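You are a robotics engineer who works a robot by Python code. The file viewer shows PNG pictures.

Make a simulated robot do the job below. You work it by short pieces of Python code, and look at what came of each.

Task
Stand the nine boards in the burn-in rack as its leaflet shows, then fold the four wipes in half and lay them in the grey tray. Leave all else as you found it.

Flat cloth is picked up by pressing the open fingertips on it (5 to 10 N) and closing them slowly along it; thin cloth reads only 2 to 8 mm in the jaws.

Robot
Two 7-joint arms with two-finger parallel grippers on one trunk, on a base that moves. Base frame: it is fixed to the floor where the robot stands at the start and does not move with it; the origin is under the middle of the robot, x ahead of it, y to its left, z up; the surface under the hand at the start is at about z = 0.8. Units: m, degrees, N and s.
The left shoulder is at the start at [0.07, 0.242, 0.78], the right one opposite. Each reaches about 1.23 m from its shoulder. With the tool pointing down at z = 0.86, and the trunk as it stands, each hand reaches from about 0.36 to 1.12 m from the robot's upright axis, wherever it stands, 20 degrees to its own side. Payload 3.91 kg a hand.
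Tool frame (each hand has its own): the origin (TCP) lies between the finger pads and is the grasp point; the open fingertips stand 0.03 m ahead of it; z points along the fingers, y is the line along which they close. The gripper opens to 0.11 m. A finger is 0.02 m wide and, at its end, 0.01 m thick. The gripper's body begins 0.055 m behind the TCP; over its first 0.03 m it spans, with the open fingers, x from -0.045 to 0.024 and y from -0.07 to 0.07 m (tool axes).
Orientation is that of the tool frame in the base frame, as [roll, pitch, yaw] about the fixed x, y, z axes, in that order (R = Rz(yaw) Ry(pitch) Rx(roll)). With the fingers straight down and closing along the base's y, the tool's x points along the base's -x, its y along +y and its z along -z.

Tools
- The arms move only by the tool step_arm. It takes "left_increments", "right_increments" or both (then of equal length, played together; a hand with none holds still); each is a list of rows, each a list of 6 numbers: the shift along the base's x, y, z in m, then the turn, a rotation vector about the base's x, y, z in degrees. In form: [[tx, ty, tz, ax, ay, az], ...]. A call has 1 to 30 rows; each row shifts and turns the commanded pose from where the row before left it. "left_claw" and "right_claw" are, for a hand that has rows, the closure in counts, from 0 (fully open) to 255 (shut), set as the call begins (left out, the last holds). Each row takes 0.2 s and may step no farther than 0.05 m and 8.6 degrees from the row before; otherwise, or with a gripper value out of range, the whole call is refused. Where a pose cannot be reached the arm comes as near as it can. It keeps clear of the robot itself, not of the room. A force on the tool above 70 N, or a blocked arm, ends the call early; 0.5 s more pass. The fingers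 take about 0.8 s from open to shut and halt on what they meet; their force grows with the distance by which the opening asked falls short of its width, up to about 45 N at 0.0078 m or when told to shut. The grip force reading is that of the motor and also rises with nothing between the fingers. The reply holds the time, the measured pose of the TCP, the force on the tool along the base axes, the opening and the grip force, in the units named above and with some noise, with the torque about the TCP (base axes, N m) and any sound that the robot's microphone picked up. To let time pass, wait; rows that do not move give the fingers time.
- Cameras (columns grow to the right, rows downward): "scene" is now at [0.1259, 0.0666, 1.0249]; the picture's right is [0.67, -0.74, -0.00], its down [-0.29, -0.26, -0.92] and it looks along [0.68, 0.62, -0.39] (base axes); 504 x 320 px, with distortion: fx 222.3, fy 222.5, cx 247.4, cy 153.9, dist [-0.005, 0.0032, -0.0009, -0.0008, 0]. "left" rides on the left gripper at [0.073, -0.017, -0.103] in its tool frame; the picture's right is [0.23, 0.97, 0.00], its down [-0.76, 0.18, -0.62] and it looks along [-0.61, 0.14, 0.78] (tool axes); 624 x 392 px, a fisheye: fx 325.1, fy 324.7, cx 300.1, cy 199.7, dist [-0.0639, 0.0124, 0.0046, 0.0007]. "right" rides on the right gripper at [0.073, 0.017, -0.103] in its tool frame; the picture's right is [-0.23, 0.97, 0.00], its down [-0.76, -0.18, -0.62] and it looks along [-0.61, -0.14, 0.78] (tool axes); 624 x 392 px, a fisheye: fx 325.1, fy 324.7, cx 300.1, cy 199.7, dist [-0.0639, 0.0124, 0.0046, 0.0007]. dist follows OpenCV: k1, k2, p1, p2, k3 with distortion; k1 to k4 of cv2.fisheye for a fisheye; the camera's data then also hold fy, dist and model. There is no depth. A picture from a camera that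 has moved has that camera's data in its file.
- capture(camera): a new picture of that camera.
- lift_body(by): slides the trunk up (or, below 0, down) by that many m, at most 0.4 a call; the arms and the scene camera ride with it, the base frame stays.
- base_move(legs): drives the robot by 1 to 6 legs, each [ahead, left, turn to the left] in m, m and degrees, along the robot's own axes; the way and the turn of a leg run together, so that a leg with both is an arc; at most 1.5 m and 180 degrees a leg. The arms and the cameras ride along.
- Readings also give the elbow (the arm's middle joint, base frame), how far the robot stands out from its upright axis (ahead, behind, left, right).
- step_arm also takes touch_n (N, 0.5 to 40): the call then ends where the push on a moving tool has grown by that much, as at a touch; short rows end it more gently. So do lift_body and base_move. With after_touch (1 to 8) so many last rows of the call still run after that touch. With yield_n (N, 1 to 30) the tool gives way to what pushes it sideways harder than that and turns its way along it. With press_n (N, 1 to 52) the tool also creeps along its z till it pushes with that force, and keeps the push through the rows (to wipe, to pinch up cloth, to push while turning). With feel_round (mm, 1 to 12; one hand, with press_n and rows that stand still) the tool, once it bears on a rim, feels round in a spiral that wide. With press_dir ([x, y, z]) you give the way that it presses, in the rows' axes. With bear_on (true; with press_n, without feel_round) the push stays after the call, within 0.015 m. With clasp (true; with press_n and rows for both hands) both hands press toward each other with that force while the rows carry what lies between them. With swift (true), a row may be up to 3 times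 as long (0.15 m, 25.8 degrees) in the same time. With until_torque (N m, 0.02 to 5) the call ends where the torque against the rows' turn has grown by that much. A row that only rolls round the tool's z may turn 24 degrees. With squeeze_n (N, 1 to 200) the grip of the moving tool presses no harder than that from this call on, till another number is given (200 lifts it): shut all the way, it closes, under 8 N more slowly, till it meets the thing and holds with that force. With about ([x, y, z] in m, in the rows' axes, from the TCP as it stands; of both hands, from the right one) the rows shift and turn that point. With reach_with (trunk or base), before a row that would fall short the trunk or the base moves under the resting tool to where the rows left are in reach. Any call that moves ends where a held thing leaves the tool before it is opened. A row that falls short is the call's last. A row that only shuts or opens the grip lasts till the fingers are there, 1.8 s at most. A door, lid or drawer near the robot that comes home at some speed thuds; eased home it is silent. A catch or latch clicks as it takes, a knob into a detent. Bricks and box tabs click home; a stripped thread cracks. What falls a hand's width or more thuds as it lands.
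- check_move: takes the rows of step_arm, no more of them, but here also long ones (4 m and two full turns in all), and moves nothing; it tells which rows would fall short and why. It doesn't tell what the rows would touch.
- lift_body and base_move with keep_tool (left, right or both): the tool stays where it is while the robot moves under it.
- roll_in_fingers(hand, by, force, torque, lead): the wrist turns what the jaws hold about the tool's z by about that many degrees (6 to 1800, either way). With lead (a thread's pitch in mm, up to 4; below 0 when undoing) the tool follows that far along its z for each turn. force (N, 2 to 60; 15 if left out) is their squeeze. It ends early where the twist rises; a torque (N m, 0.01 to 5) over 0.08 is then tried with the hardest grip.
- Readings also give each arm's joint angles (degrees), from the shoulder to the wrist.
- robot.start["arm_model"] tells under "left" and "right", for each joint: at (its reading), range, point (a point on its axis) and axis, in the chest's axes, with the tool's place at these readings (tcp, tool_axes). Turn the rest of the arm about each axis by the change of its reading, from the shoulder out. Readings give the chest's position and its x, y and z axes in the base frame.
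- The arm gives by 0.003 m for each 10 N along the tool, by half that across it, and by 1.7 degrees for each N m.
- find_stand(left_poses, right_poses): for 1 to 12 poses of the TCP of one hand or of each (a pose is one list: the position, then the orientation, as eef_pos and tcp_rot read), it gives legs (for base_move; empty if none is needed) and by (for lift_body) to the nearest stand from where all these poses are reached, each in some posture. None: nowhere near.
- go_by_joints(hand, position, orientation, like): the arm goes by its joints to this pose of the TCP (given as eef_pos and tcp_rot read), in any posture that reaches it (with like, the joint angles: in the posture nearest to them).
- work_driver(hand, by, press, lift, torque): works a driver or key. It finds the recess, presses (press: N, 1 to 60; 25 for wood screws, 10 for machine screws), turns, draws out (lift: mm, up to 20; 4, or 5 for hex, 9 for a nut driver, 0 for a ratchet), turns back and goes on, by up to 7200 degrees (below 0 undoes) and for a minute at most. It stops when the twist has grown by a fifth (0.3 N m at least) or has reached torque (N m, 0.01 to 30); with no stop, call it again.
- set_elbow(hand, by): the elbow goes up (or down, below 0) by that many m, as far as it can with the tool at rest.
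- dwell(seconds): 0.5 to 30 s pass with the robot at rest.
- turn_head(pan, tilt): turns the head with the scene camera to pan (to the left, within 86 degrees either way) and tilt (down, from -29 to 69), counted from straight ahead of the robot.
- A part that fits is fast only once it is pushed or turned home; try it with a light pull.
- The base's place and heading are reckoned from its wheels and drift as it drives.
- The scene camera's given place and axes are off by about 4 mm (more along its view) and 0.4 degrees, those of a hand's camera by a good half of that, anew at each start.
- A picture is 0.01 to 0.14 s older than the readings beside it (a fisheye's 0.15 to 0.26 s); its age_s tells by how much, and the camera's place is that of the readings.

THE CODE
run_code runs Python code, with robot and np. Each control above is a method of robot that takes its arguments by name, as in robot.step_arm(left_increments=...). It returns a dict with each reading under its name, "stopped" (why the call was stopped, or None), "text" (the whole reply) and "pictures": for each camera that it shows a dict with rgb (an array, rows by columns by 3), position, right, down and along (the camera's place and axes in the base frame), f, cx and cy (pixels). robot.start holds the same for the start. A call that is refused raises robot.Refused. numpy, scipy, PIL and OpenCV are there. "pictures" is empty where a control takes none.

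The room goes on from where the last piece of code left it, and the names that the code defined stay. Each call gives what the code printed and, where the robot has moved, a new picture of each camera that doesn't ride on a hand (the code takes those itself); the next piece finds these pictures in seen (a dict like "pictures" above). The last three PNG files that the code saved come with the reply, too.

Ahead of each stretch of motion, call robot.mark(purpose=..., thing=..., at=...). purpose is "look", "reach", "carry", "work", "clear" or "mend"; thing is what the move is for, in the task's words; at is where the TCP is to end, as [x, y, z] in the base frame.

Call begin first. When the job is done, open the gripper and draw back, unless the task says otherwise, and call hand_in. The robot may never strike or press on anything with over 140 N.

Request:
begin()

```text
The code runs in /workdir/runs/start0.
time: 0.0
left_eef_pos: [0.3862, 0.5745, 0.9567]
left_tcp_rot: [-179.8, -0.1, 180.0]
left_wrist_force: [0.3, 0.2, 0.5]
left_moment: [0.02, -0.01, 0.02]
left_width: 0.1104
left_gripper_force: 0.0
left_joint angles: [38.8, 125.6, -13.6, 120.2, 129.1, -99.5, 17.1]
left_elbow: [-0.0932, 0.688, 1.0442]
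right_eef_pos: [0.6379, 0.0636, 0.9457]
right_tcp_rot: [-179.9, -0.1, -179.9]
right_wrist_force: [-1.1, -0.8, -0.1]
right_moment: [0.0, -0.03, -0.04]
right_width: 0.1101
right_gripper_force: 0.0
right_joint angles: [103.4, 18.7, -65.7, 99.0, -71.6, 115.2, -92.8]
right_elbow: [0.5738, -0.3844, 0.9161]
trunk travel left (down, up): [-0.225, 0.715]
robot x, y, heading: [-0.0001, -0.0022, -0.1]
stands out: [0.697, 0.27, 0.785, 0.466]
chest position: [0.0058, 0.0028, 0.779]
chest axes: [[1.0, 0.0, -0.0061], [0.0, 1.0, -0.0036], [0.0061, 0.0036, 1.0]]
head pan, tilt: [42.1, 22.7]
at 0 s; pictures: scene
```

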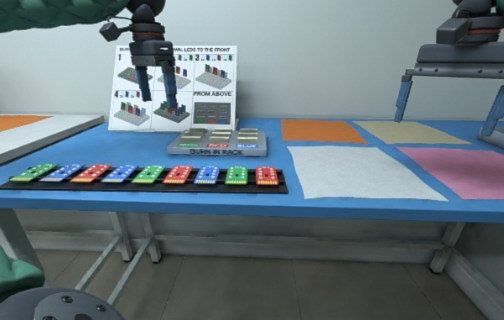

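```python
import numpy as np, cv2, json
from PIL import Image
print(robot.start.keys())
for k,v in robot.start.items():
    if k not in ('pictures','text'): print(k, v)
def save(p,name,scale=2):
    im=Image.fromarray(p['rgb']); im=im.resize((im.width*scale,im.height*scale),Image.LANCZOS); im.save(name)
P={}
for c in ['scene','left','right']:
    r=robot.capture(camera=c)
    p=r['pictures'][c]; P[c]=p
    print(c,{k:v for k,v in p.items() if k!='rgb'})
    save(p,c+'.png',3 if c=='scene' else 2)
print([m for m in dir(robot) if not m.startswith('_')])
```

```text
dict_keys(['stopped', 'text', 'time', 'left_eef_pos', 'left_tcp_rot', 'left_wrist_force', 'left_moment', 'left_width', 'left_gripper_force', 'left_joint angles', 'left_elbow', 'right_eef_pos', 'right_tcp_rot', 'right_wrist_force', 'right_moment', 'right_width', 'right_gripper_force', 'right_joint angles', 'right_elbow', 'trunk travel left (down, up)', 'robot x, y, heading', 'stands out', 'chest position', 'chest axes', 'head pan, tilt', 'pictures', 'arm_model'])
stopped None
time 0.0
left_eef_pos [0.3862, 0.5745, 0.9567]
left_tcp_rot [-179.8, -0.1, 180.0]
left_wrist_force [0.3, 0.2, 0.5]
left_moment [0.02, -0.01, 0.02]
left_width 0.1104
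left_gripper_force 0.0
left_joint angles [38.8, 125.6, -13.6, 120.2, 129.1, -99.5, 17.1]
left_elbow [-0.0932, 0.688, 1.0442]
right_eef_pos [0.6379, 0.0636, 0.9457]
right_tcp_rot [-179.9, -0.1, -179.9]
right_wrist_force [-1.1, -0.8, -0.1]
right_moment [0.0, -0.03, -0.04]
right_width 0.1101
right_gripper_force 0.0
right_joint angles [103.4, 18.7, -65.7, 99.0, -71.6, 115.2, -92.8]
right_elbow [0.5738, -0.3844, 0.9161]
trunk travel left (down, up) [-0.225, 0.715]
robot x, y, heading [-0.0001, -0.0022, -0.1]
stands out [0.697, 0.27, 0.785, 0.466]
chest position [0.0058, 0.0028, 0.779]
chest axes [[1.0, 0.0, -0.0061], [0.0, 1.0, -0.0036], [0.0061, 0.0036, 1.0]]
head pan, tilt [42.1, 22.7]
arm_model {'left': {'at': [38.78, 125.64, -13.55, 120.22, 129.08, -99.52, 17.13], 'range': [[-66.0, 170.0], [-23.0, 147.0], [-147.0, 147.0], [2.0, 144.0], [-164.0, 164.0], [-115.0, 115.0], [-172.0, 172.0]], 'point': [[0.0652, 0.1531, 0.0017], [0.0652, 0.2397, 0.002], [0.0056, 0.3713, 0.0758], [-0.1012, 0.6833, 0.2653], [0.0536, 0.6653, 0.3164], [0.3729, 0.5662, 0.3754], [0.3735, 0.5666, 0.3204]], 'axis': [[0.0, -1.0, -0.0036], [0.7757, -0.0023, 0.6311], [0.3677, -0.8111, -0.4549], [0.3169, 0.5692, -0.7587], [-0.9405, 0.2918, -0.174], [-0.2947, -0.9555, -0.0091], [-0.011, -0.0061, 0.9999]], 'slides': [False, False, False, False, False, False, False], 'tcp': [0.375, 0.5674, 0.1855], 'tool_axes': [[-0.9999, 0.0002, -0.011], [0.0002, 1.0, 0.0061], [0.011, 0.0061, -0.9999]]}, 'right': {'at': [103.44, 18.66, -65.72, 98.98, -71.58, 115.16, -92.79], 'range': [[-66.0, 170.0], [-23.0, 147.0], [-147.0, 147.0], [2.0, 144.0], [-164.0, 164.0], [-115.0, 115.0], [-172.0, 172.0]], 'point': [[0.0652, -0.1587, 0.0005], [0.0652, -0.2453, 0.0002], [0.2145, -0.2973, 0.0367], [0.5697, -0.3868, 0.1392], [0.6108, -0.2495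, 0.2191], [0.6242, 0.0565, 0.3654], [0.6248, 0.0568, 0.3104]], 'axis': [[0.0, -1.0, -0.0036], [0.2383, 0.0035, -0.9712], [0.9202, -0.3207, 0.2246], [-0.345, -0.3927, 0.8525], [0.0393, 0.9014, 0.4311], [-0.9987, 0.0488, -0.011], [0.0113, 0.0061, -0.9999]], 'slides': [False, False, False, False, False, False, False], 'tcp': [0.6263, 0.0576, 0.1754], 'tool_axes': [[-0.9999, 0.0001, -0.0113], [0.0001, 1.0, 0.0061], [0.0113, 0.0061, -0.9999]]}}
scene {'position': array([0.1259, 0.0666, 1.0249]), 'right': array([ 0.6703, -0.7421, -0.0014]), 'down': array([-0.2919, -0.2619, -0.9199]), 'along': array([ 0.6823,  0.617 , -0.3921]), 'f': 222.3, 'cx': 247.4, 'cy': 153.9, 'fy': 222.5, 'dist': array([-0.005 ,  0.0032, -0.0009, -0.0008,  0.    ]), 'model': 'radial', 'age_s': 0.081}
left {'position': array([0.3143, 0.5581, 1.058 ]), 'right': array([-0.2268,  0.974 , -0.0014]), 'down': array([0.7629, 0.1785, 0.6214]), 'along': array([ 0.6055,  0.1398, -0.7834]), 'f': 325.1, 'cx': 300.1, 'cy': 199.7, 'fy': 324.7, 'dist': array([-0.0639,  0.0124,  0.0046,  0.0007]), 'model': 'fisheye', 'age_s': 0.232}
right {'position': array([0.5658, 0.0809, 1.0494]), 'right': array([ 0.2264,  0.974 , -0.0011]), 'down': array([ 0.7622, -0.1764,  0.6228]), 'along': array([ 0.6065, -0.1419, -0.7824]), 'f': 325.1, 'cx': 300.1, 'cy': 199.7, 'fy': 324.7, 'dist': array([-0.0639,  0.0124,  0.0046,  0.0007]), 'model': 'fisheye', 'age_s': 0.204}
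['Refused', 'start']
at 0 s; pictures: scene.png, left.png, right.png
```

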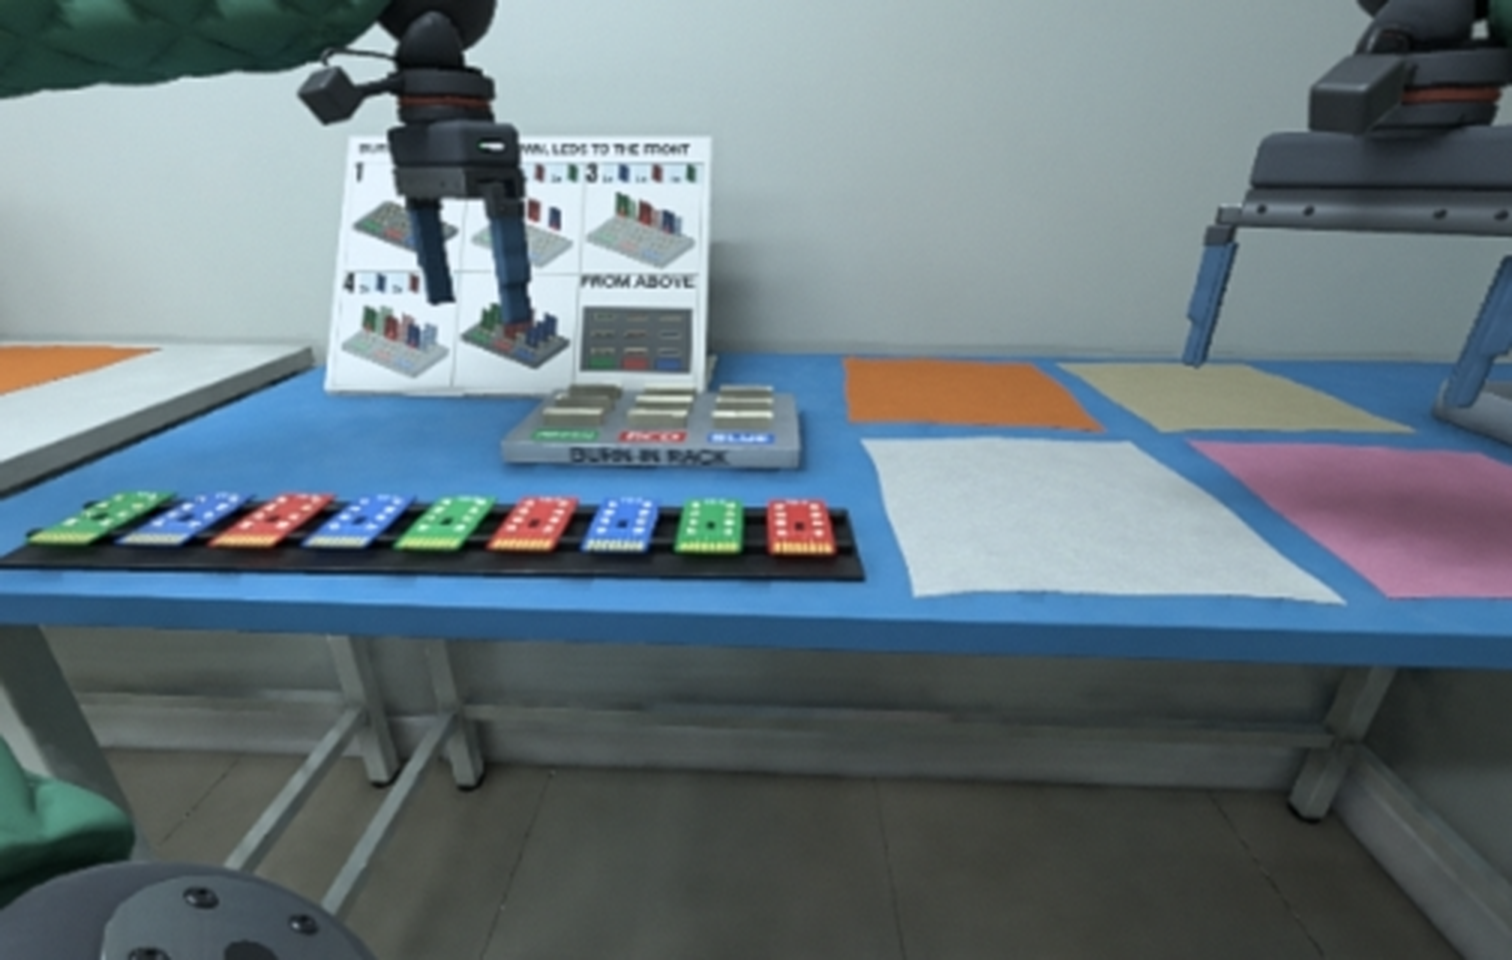

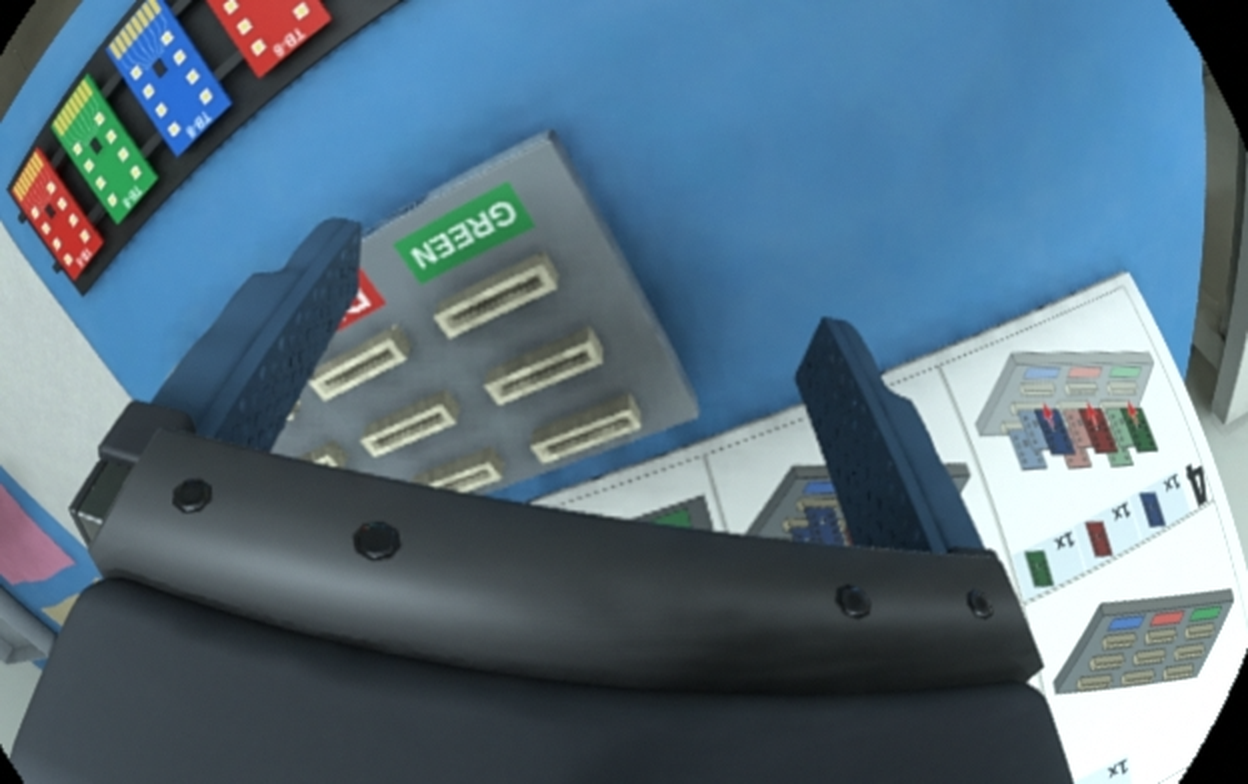

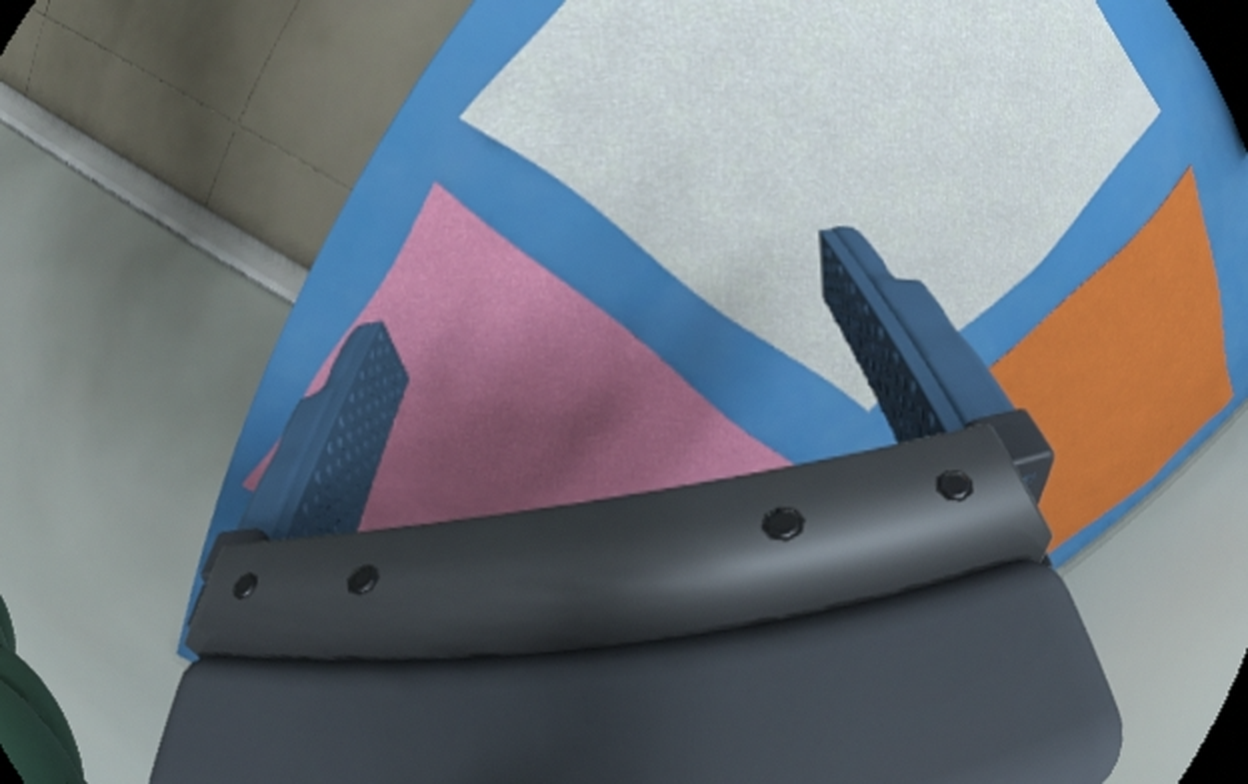

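```python
from scipy.spatial.transform import Rotation as Rot
def proj(p,X):
    X=np.asarray(X,float); sh=X.shape[:-1]; X=X.reshape(-1,3)
    d=X-np.array(p['position']); x=d@np.array(p['right']); y=d@np.array(p['down']); z=d@np.array(p['along'])
    k=p['dist']
    if p['model']=='fisheye':
        r=np.hypot(x,y); th=np.arctan2(r,z); t2=th*th
        td=th*(1+k[0]*t2+k[1]*t2**2+k[2]*t2**3+k[3]*t2**4); s=td/np.maximum(r,1e-12)
        u=x*s; v=y*s; bad=th>1.4
    else:
        bad=z<1e-3; z=np.where(bad,1,z); a=x/z;b=y/z;r2=a*a+b*b
        rad=1+k[0]*r2+k[1]*r2**2+k[4]*r2**3
        u=a*rad+2*k[2]*a*b+k[3]*(r2+2*a*a); v=b*rad+k[2]*(r2+2*b*b)+2*k[3]*a*b; bad|=r2>4
    out=np.stack([u*p['f']+p['cx'],v*p['fy']+p['cy']],-1); out[bad]=-1e4
    return out.reshape(sh+(2,))
def ray(p,uv):
    uv=np.asarray(uv,float).reshape(-1,1,2)
    K=np.array([[p['f'],0,p['cx']],[0,p['fy'],p['cy']],[0,0,1]])
    if p['model']=='fisheye':
        a=(uv[:,0,0]-p['cx'])/p['f']; b=(uv[:,0,1]-p['cy'])/p['fy']; td=np.hypot(a,b); th=td.copy(); k=p['dist']
        for i in range(30):
            t2=th*th; f=th*(1+k[0]*t2+k[1]*t2**2+k[2]*t2**3+k[3]*t2**4)-td
            th-=f/(1+3*k[0]*t2+5*k[1]*t2**2+7*k[2]*t2**3+9*k[3]*t2**4)
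        s=np.sin(th)/np.maximum(td,1e-12); n=np.stack([a*s,b*s,np.cos(th)],-1)
    else:
        q=cv2.undistortPoints(uv,K,np.array(p['dist'])).reshape(-1,2); n=np.c_[q,np.ones(len(q))]
    D=n@np.array([p['right'],p['down'],p['along']]); return D/np.linalg.norm(D,axis=1,keepdims=True)
def onz(p,uv,z):
    D=ray(p,uv); o=np.array(p['position']); return o+D*((z-o[2])/D[:,2])[:,None]
def ortho(p,o,ex,ey,w,h,res):
    # picture right = ex, picture down = ey, o = top-left corner
    I,J=np.meshgrid(np.arange(int(w/res)),np.arange(int(h/res)))
    X=np.array(o)+I[...,None]*res*np.array(ex)+J[...,None]*res*np.array(ey)
    uv=proj(p,X).astype(np.float32)
    return cv2.remap(p['rgb'],uv[...,0],uv[...,1],cv2.INTER_CUBIC)
def tri(obs):
    A=np.zeros((3,3));b=np.zeros(3)
    for p,uv in obs:
        d=ray(p,uv)[0]; M=np.eye(3)-np.outer(d,d); A+=M; b+=M@np.array(p['position'])
    X=np.linalg.solve(A,b); return X,[np.round(proj(p,X)-np.array(uv),1) for p,uv in obs]
S=P['scene']
print('table front edge',onz(S,np.array([[0,595],[700,612],[1400,636]])/3-1/3,0.8))
print('back',onz(S,np.array([[330,363],[760,354],[1400,360]])/3-1/3,0.8))
def grid(img,x1,y1,res,step=0.1):
    img=img.copy()
    for x in np.arange(np.ceil((x1-img.shape[0]*res)/step)*step,x1,step):
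        j=int((x1-x)/res); cv2.line(img,(0,j),(img.shape[1],j),(255,255,0),1); cv2.putText(img,'%.2f'%x,(2,j-2),0,0.4,(255,255,0),1)
    for y in np.arange(np.ceil((y1-img.shape[1]*res)/step)*step,y1,step):
        i=int((y1-y)/res); cv2.line(img,(i,0),(i,img.shape[0]),(255,255,0),1); cv2.putText(img,'%.2f'%y,(i+2,12),0,0.4,(255,255,0),1)
    return img
for c in P:
    im=ortho(P[c],[1.2,1.0,0.8],[0,-1,0],[-1,0,0],1.4,1.3,0.00125)
    Image.fromarray(grid(im,1.2,1.0,0.00125)).save('o_'+c+'.png')
```

```text
table front edge [[7.80948970e-02 6.11659609e-01 8.00000000e-01]
 [3.41629795e-01 2.94703435e-01 8.00000000e-01]
 [5.76049753e-01 7.14348296e-04 8.00000000e-01]]
back [[ 0.40077982  1.05394395  0.8       ]
 [ 0.81878761  0.66132376  0.8       ]
 [ 1.36459054 -0.00162459  0.8       ]]
at 0 s; pictures: o_scene.png, o_left.png, o_right.png
```

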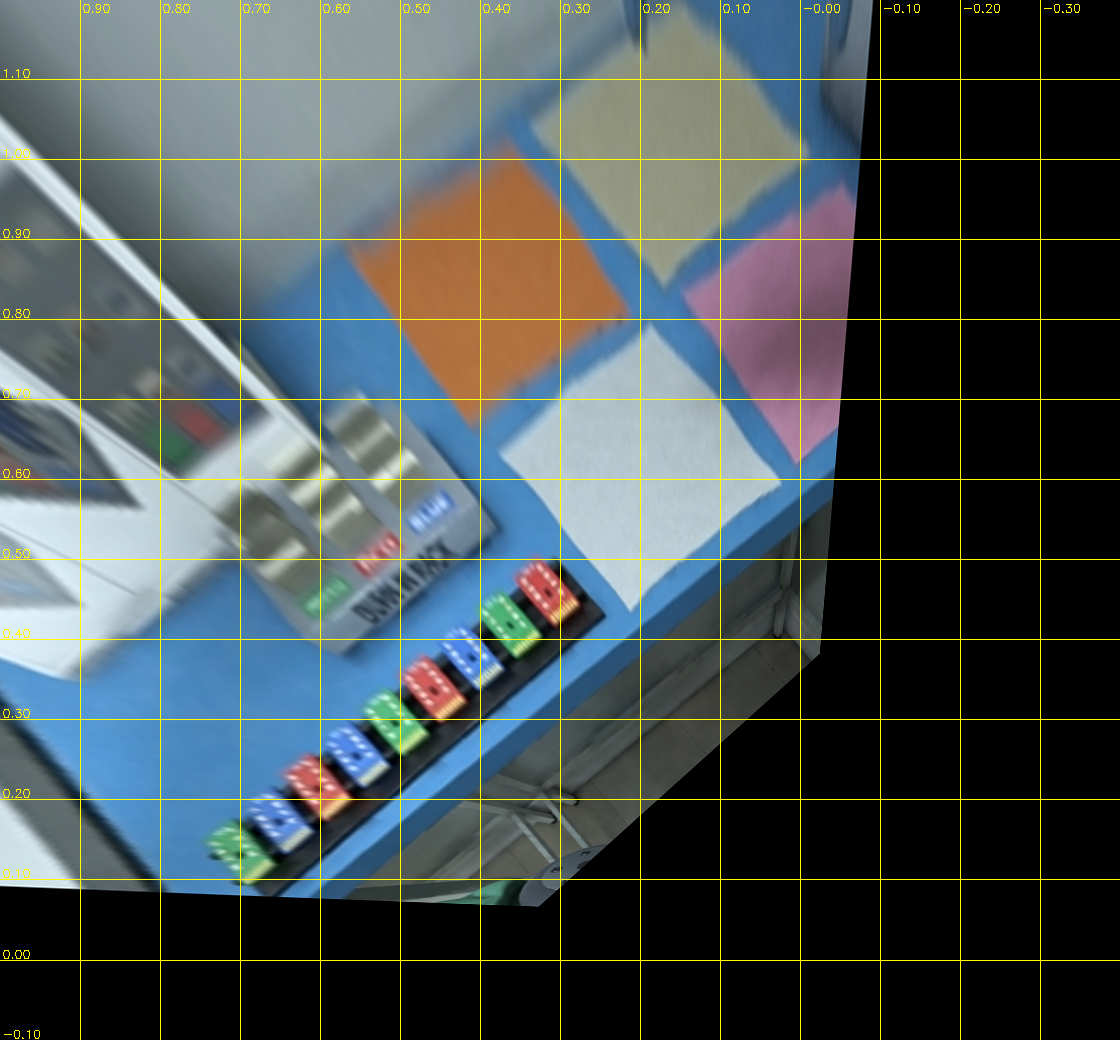

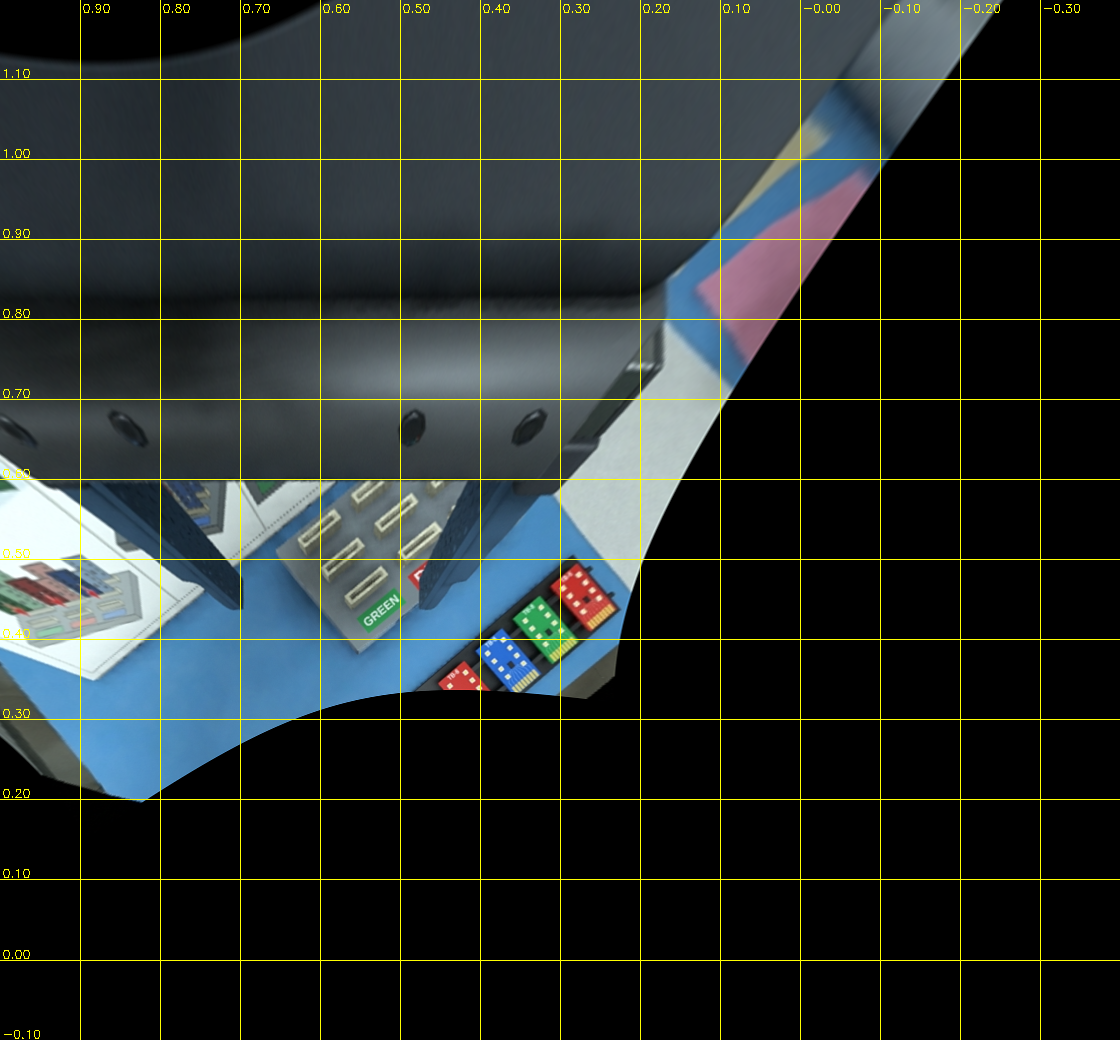

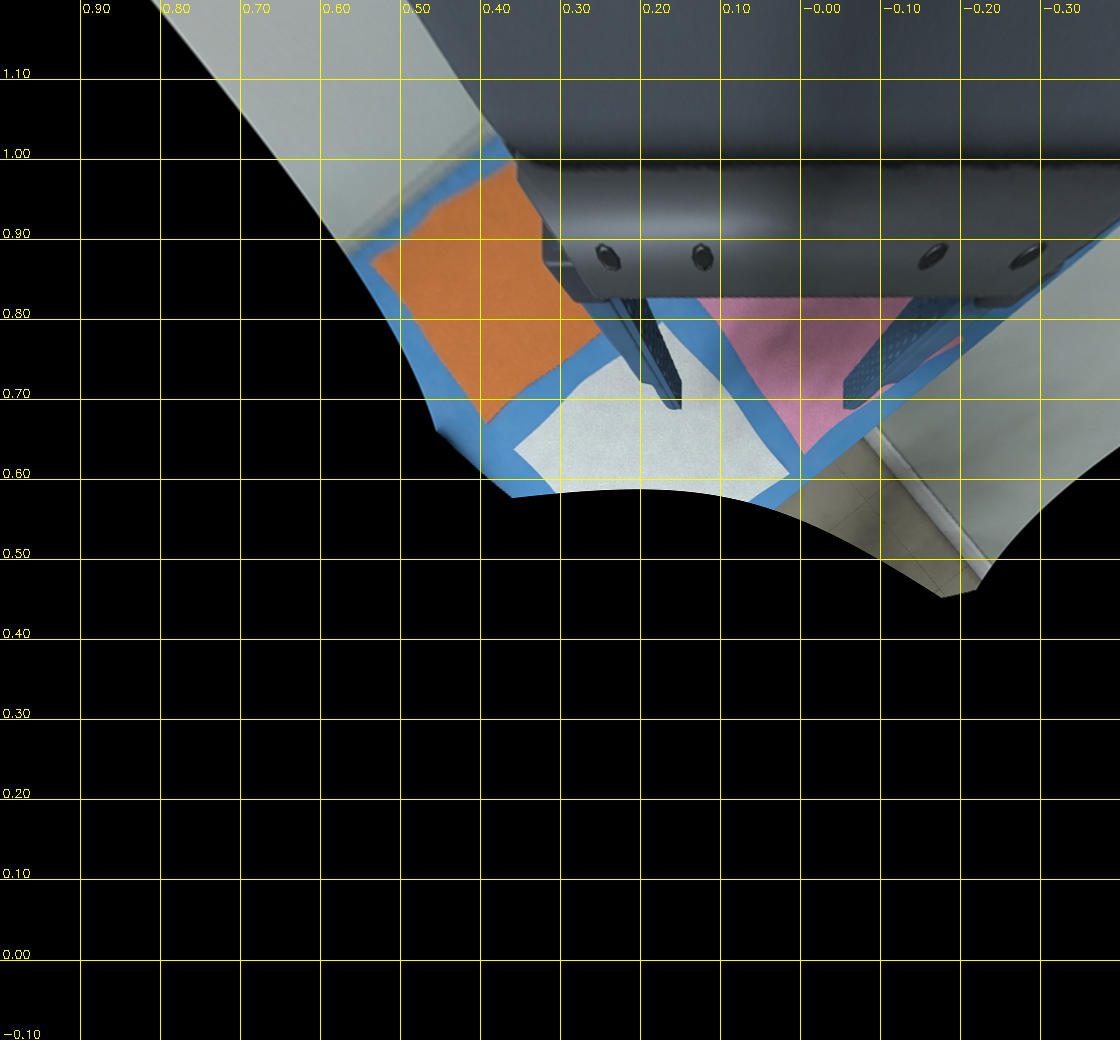

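```python
def cap(c,n=1):
    ps=[robot.capture(camera=c)['pictures'][c] for i in range(n)]
    p=dict(ps[-1]); p['rgb']=np.mean([q['rgb'].astype(np.float32) for q in ps],0).round().astype(np.uint8); return p
def crop(p,box,s,name=None):
    im=Image.fromarray(p['rgb']).crop(box); im=im.resize((im.width*s,im.height*s),Image.LANCZOS)
    if name: im.save(name)
    return im
S0=cap('scene',6); L0=cap('left',4); R0=cap('right',4)
crop(S0,(100,35,280,165),8,'a.png')
crop(S0,(0,150,300,205),5,'b.png')
im=crop(L0,(424,120,624,392),5); im.rotate(180).save('c.png')
```

```text
at 0 s; pictures: a.png, b.png, c.png
```

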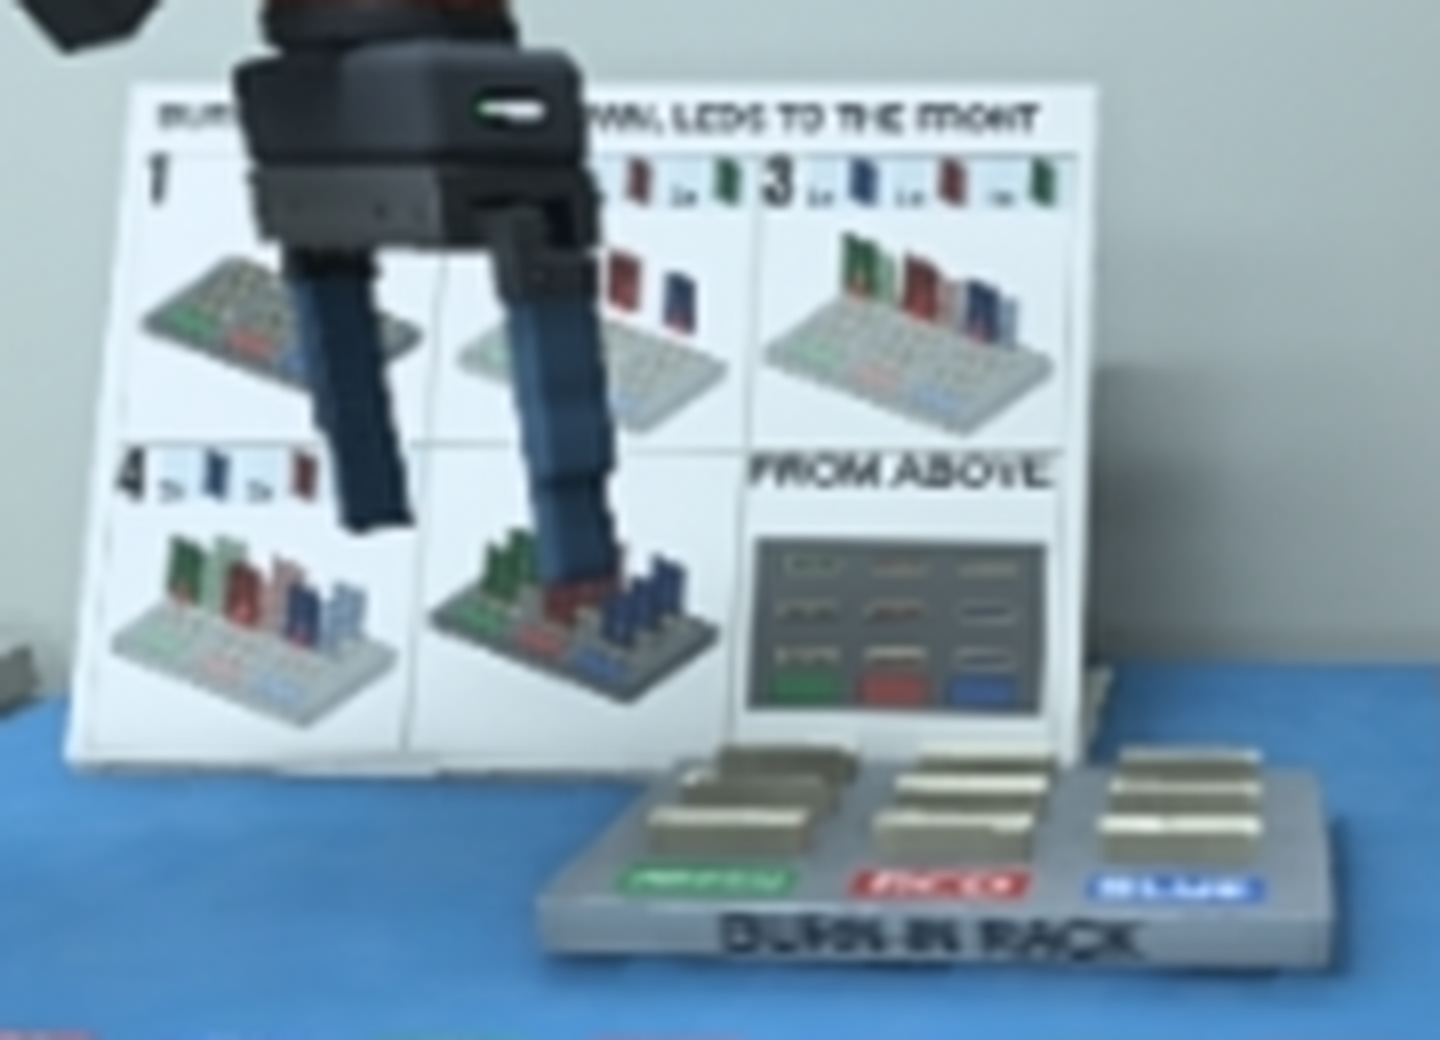

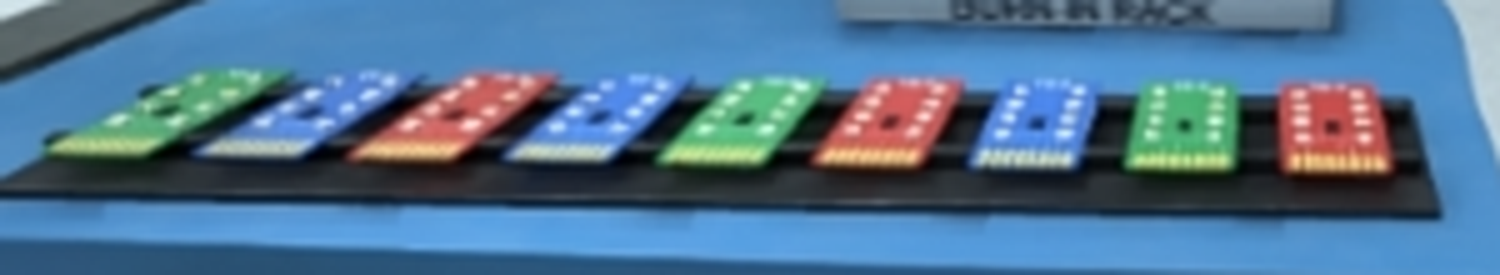

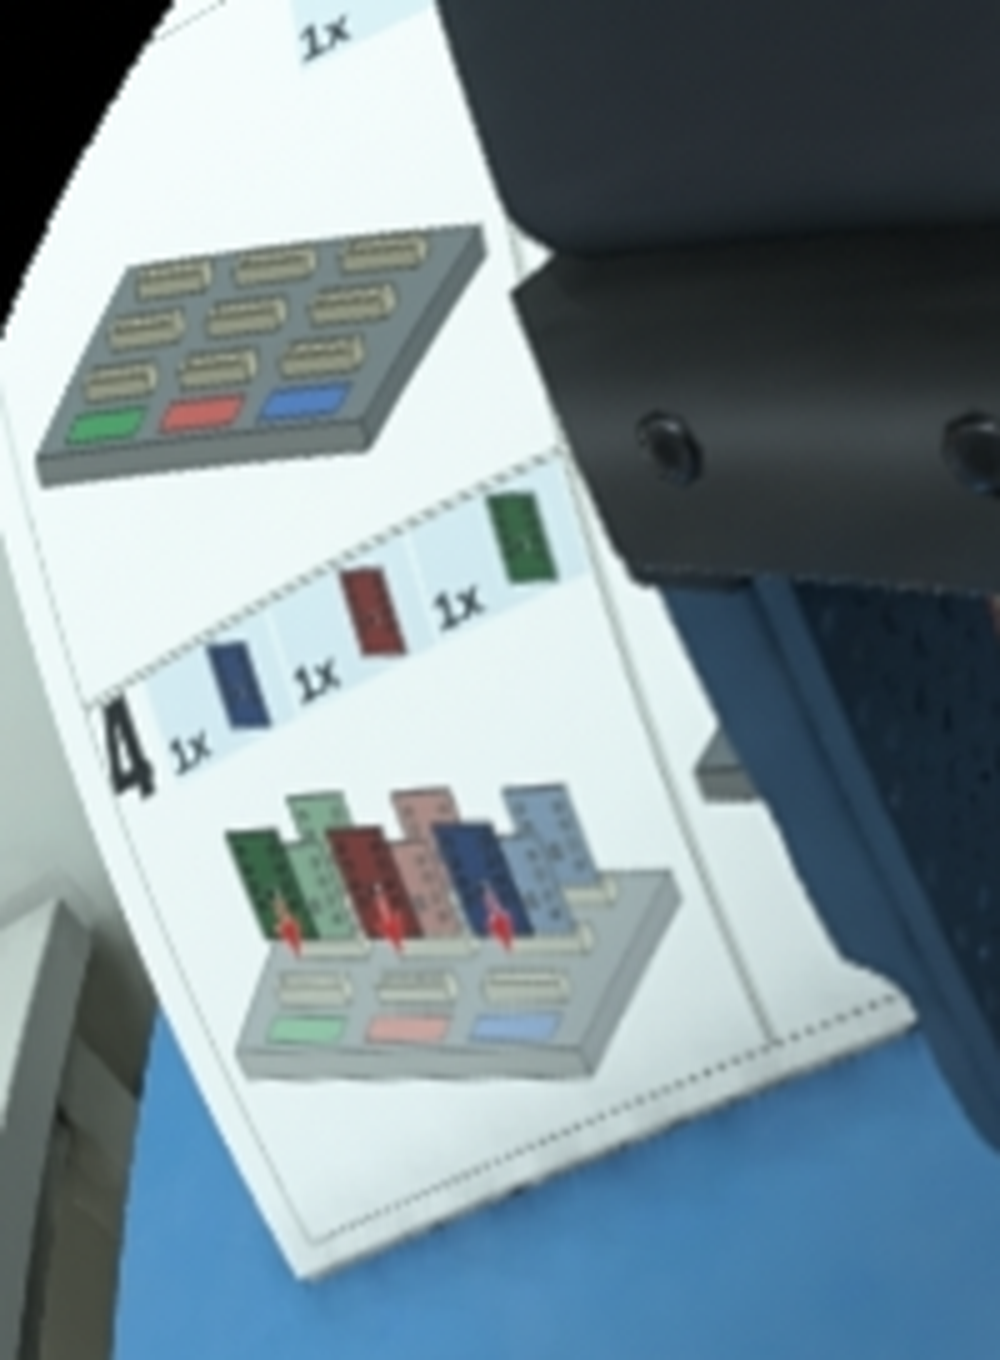

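```python
TH=np.radians(39.2)
U=np.array([np.cos(TH),np.sin(TH),0]);V=np.array([-np.sin(TH),np.cos(TH),0]);Z=np.array([0,0,1.])
def T(X): X=np.asarray(X); return np.stack([X@U,X@V,X@Z],-1)
def B(t): t=np.asarray(t,float); return t[...,0:1]*U+t[...,1:2]*V+t[...,2:3]*Z
np.set_printoptions(precision=4,suppress=True,linewidth=160)
def tmap(p,z,u0,u1,v0,v1,res,step=0.05,g=True):
    im=ortho(p,B([u1,v1,z]),-V,-U,v1-v0,u1-u0,res)
    return grid(im,u1,v1,res,step) if g else im
def cropg(p,box,s,name=None,step=10):
    im=np.array(crop(p,box,s))
    for x in range((box[0]//step+1)*step,box[2],step):
        i=int((x-box[0]+.5)*s); cv2.line(im,(i,0),(i,8),(255,255,0),1); cv2.putText(im,str(x),(i-12,20),0,0.4,(255,255,0),1)
    for y in range((box[1]//step+1)*step,box[3],step):
        j=int((y-box[1]+.5)*s); cv2.line(im,(0,j),(8,j),(255,255,0),1); cv2.putText(im,str(y),(10,j+4),0,0.4,(255,255,0),1)
    if name: Image.fromarray(im).save(name)
    return im
cropg(L0,(0,0,200,160),7,'a.png')
cropg(L0,(140,55,360,260),6,'b.png')
cropg(S0,(155,120,295,200),10,'c.png')
```

```text
at 0 s; pictures: a.png, b.png, c.png
```

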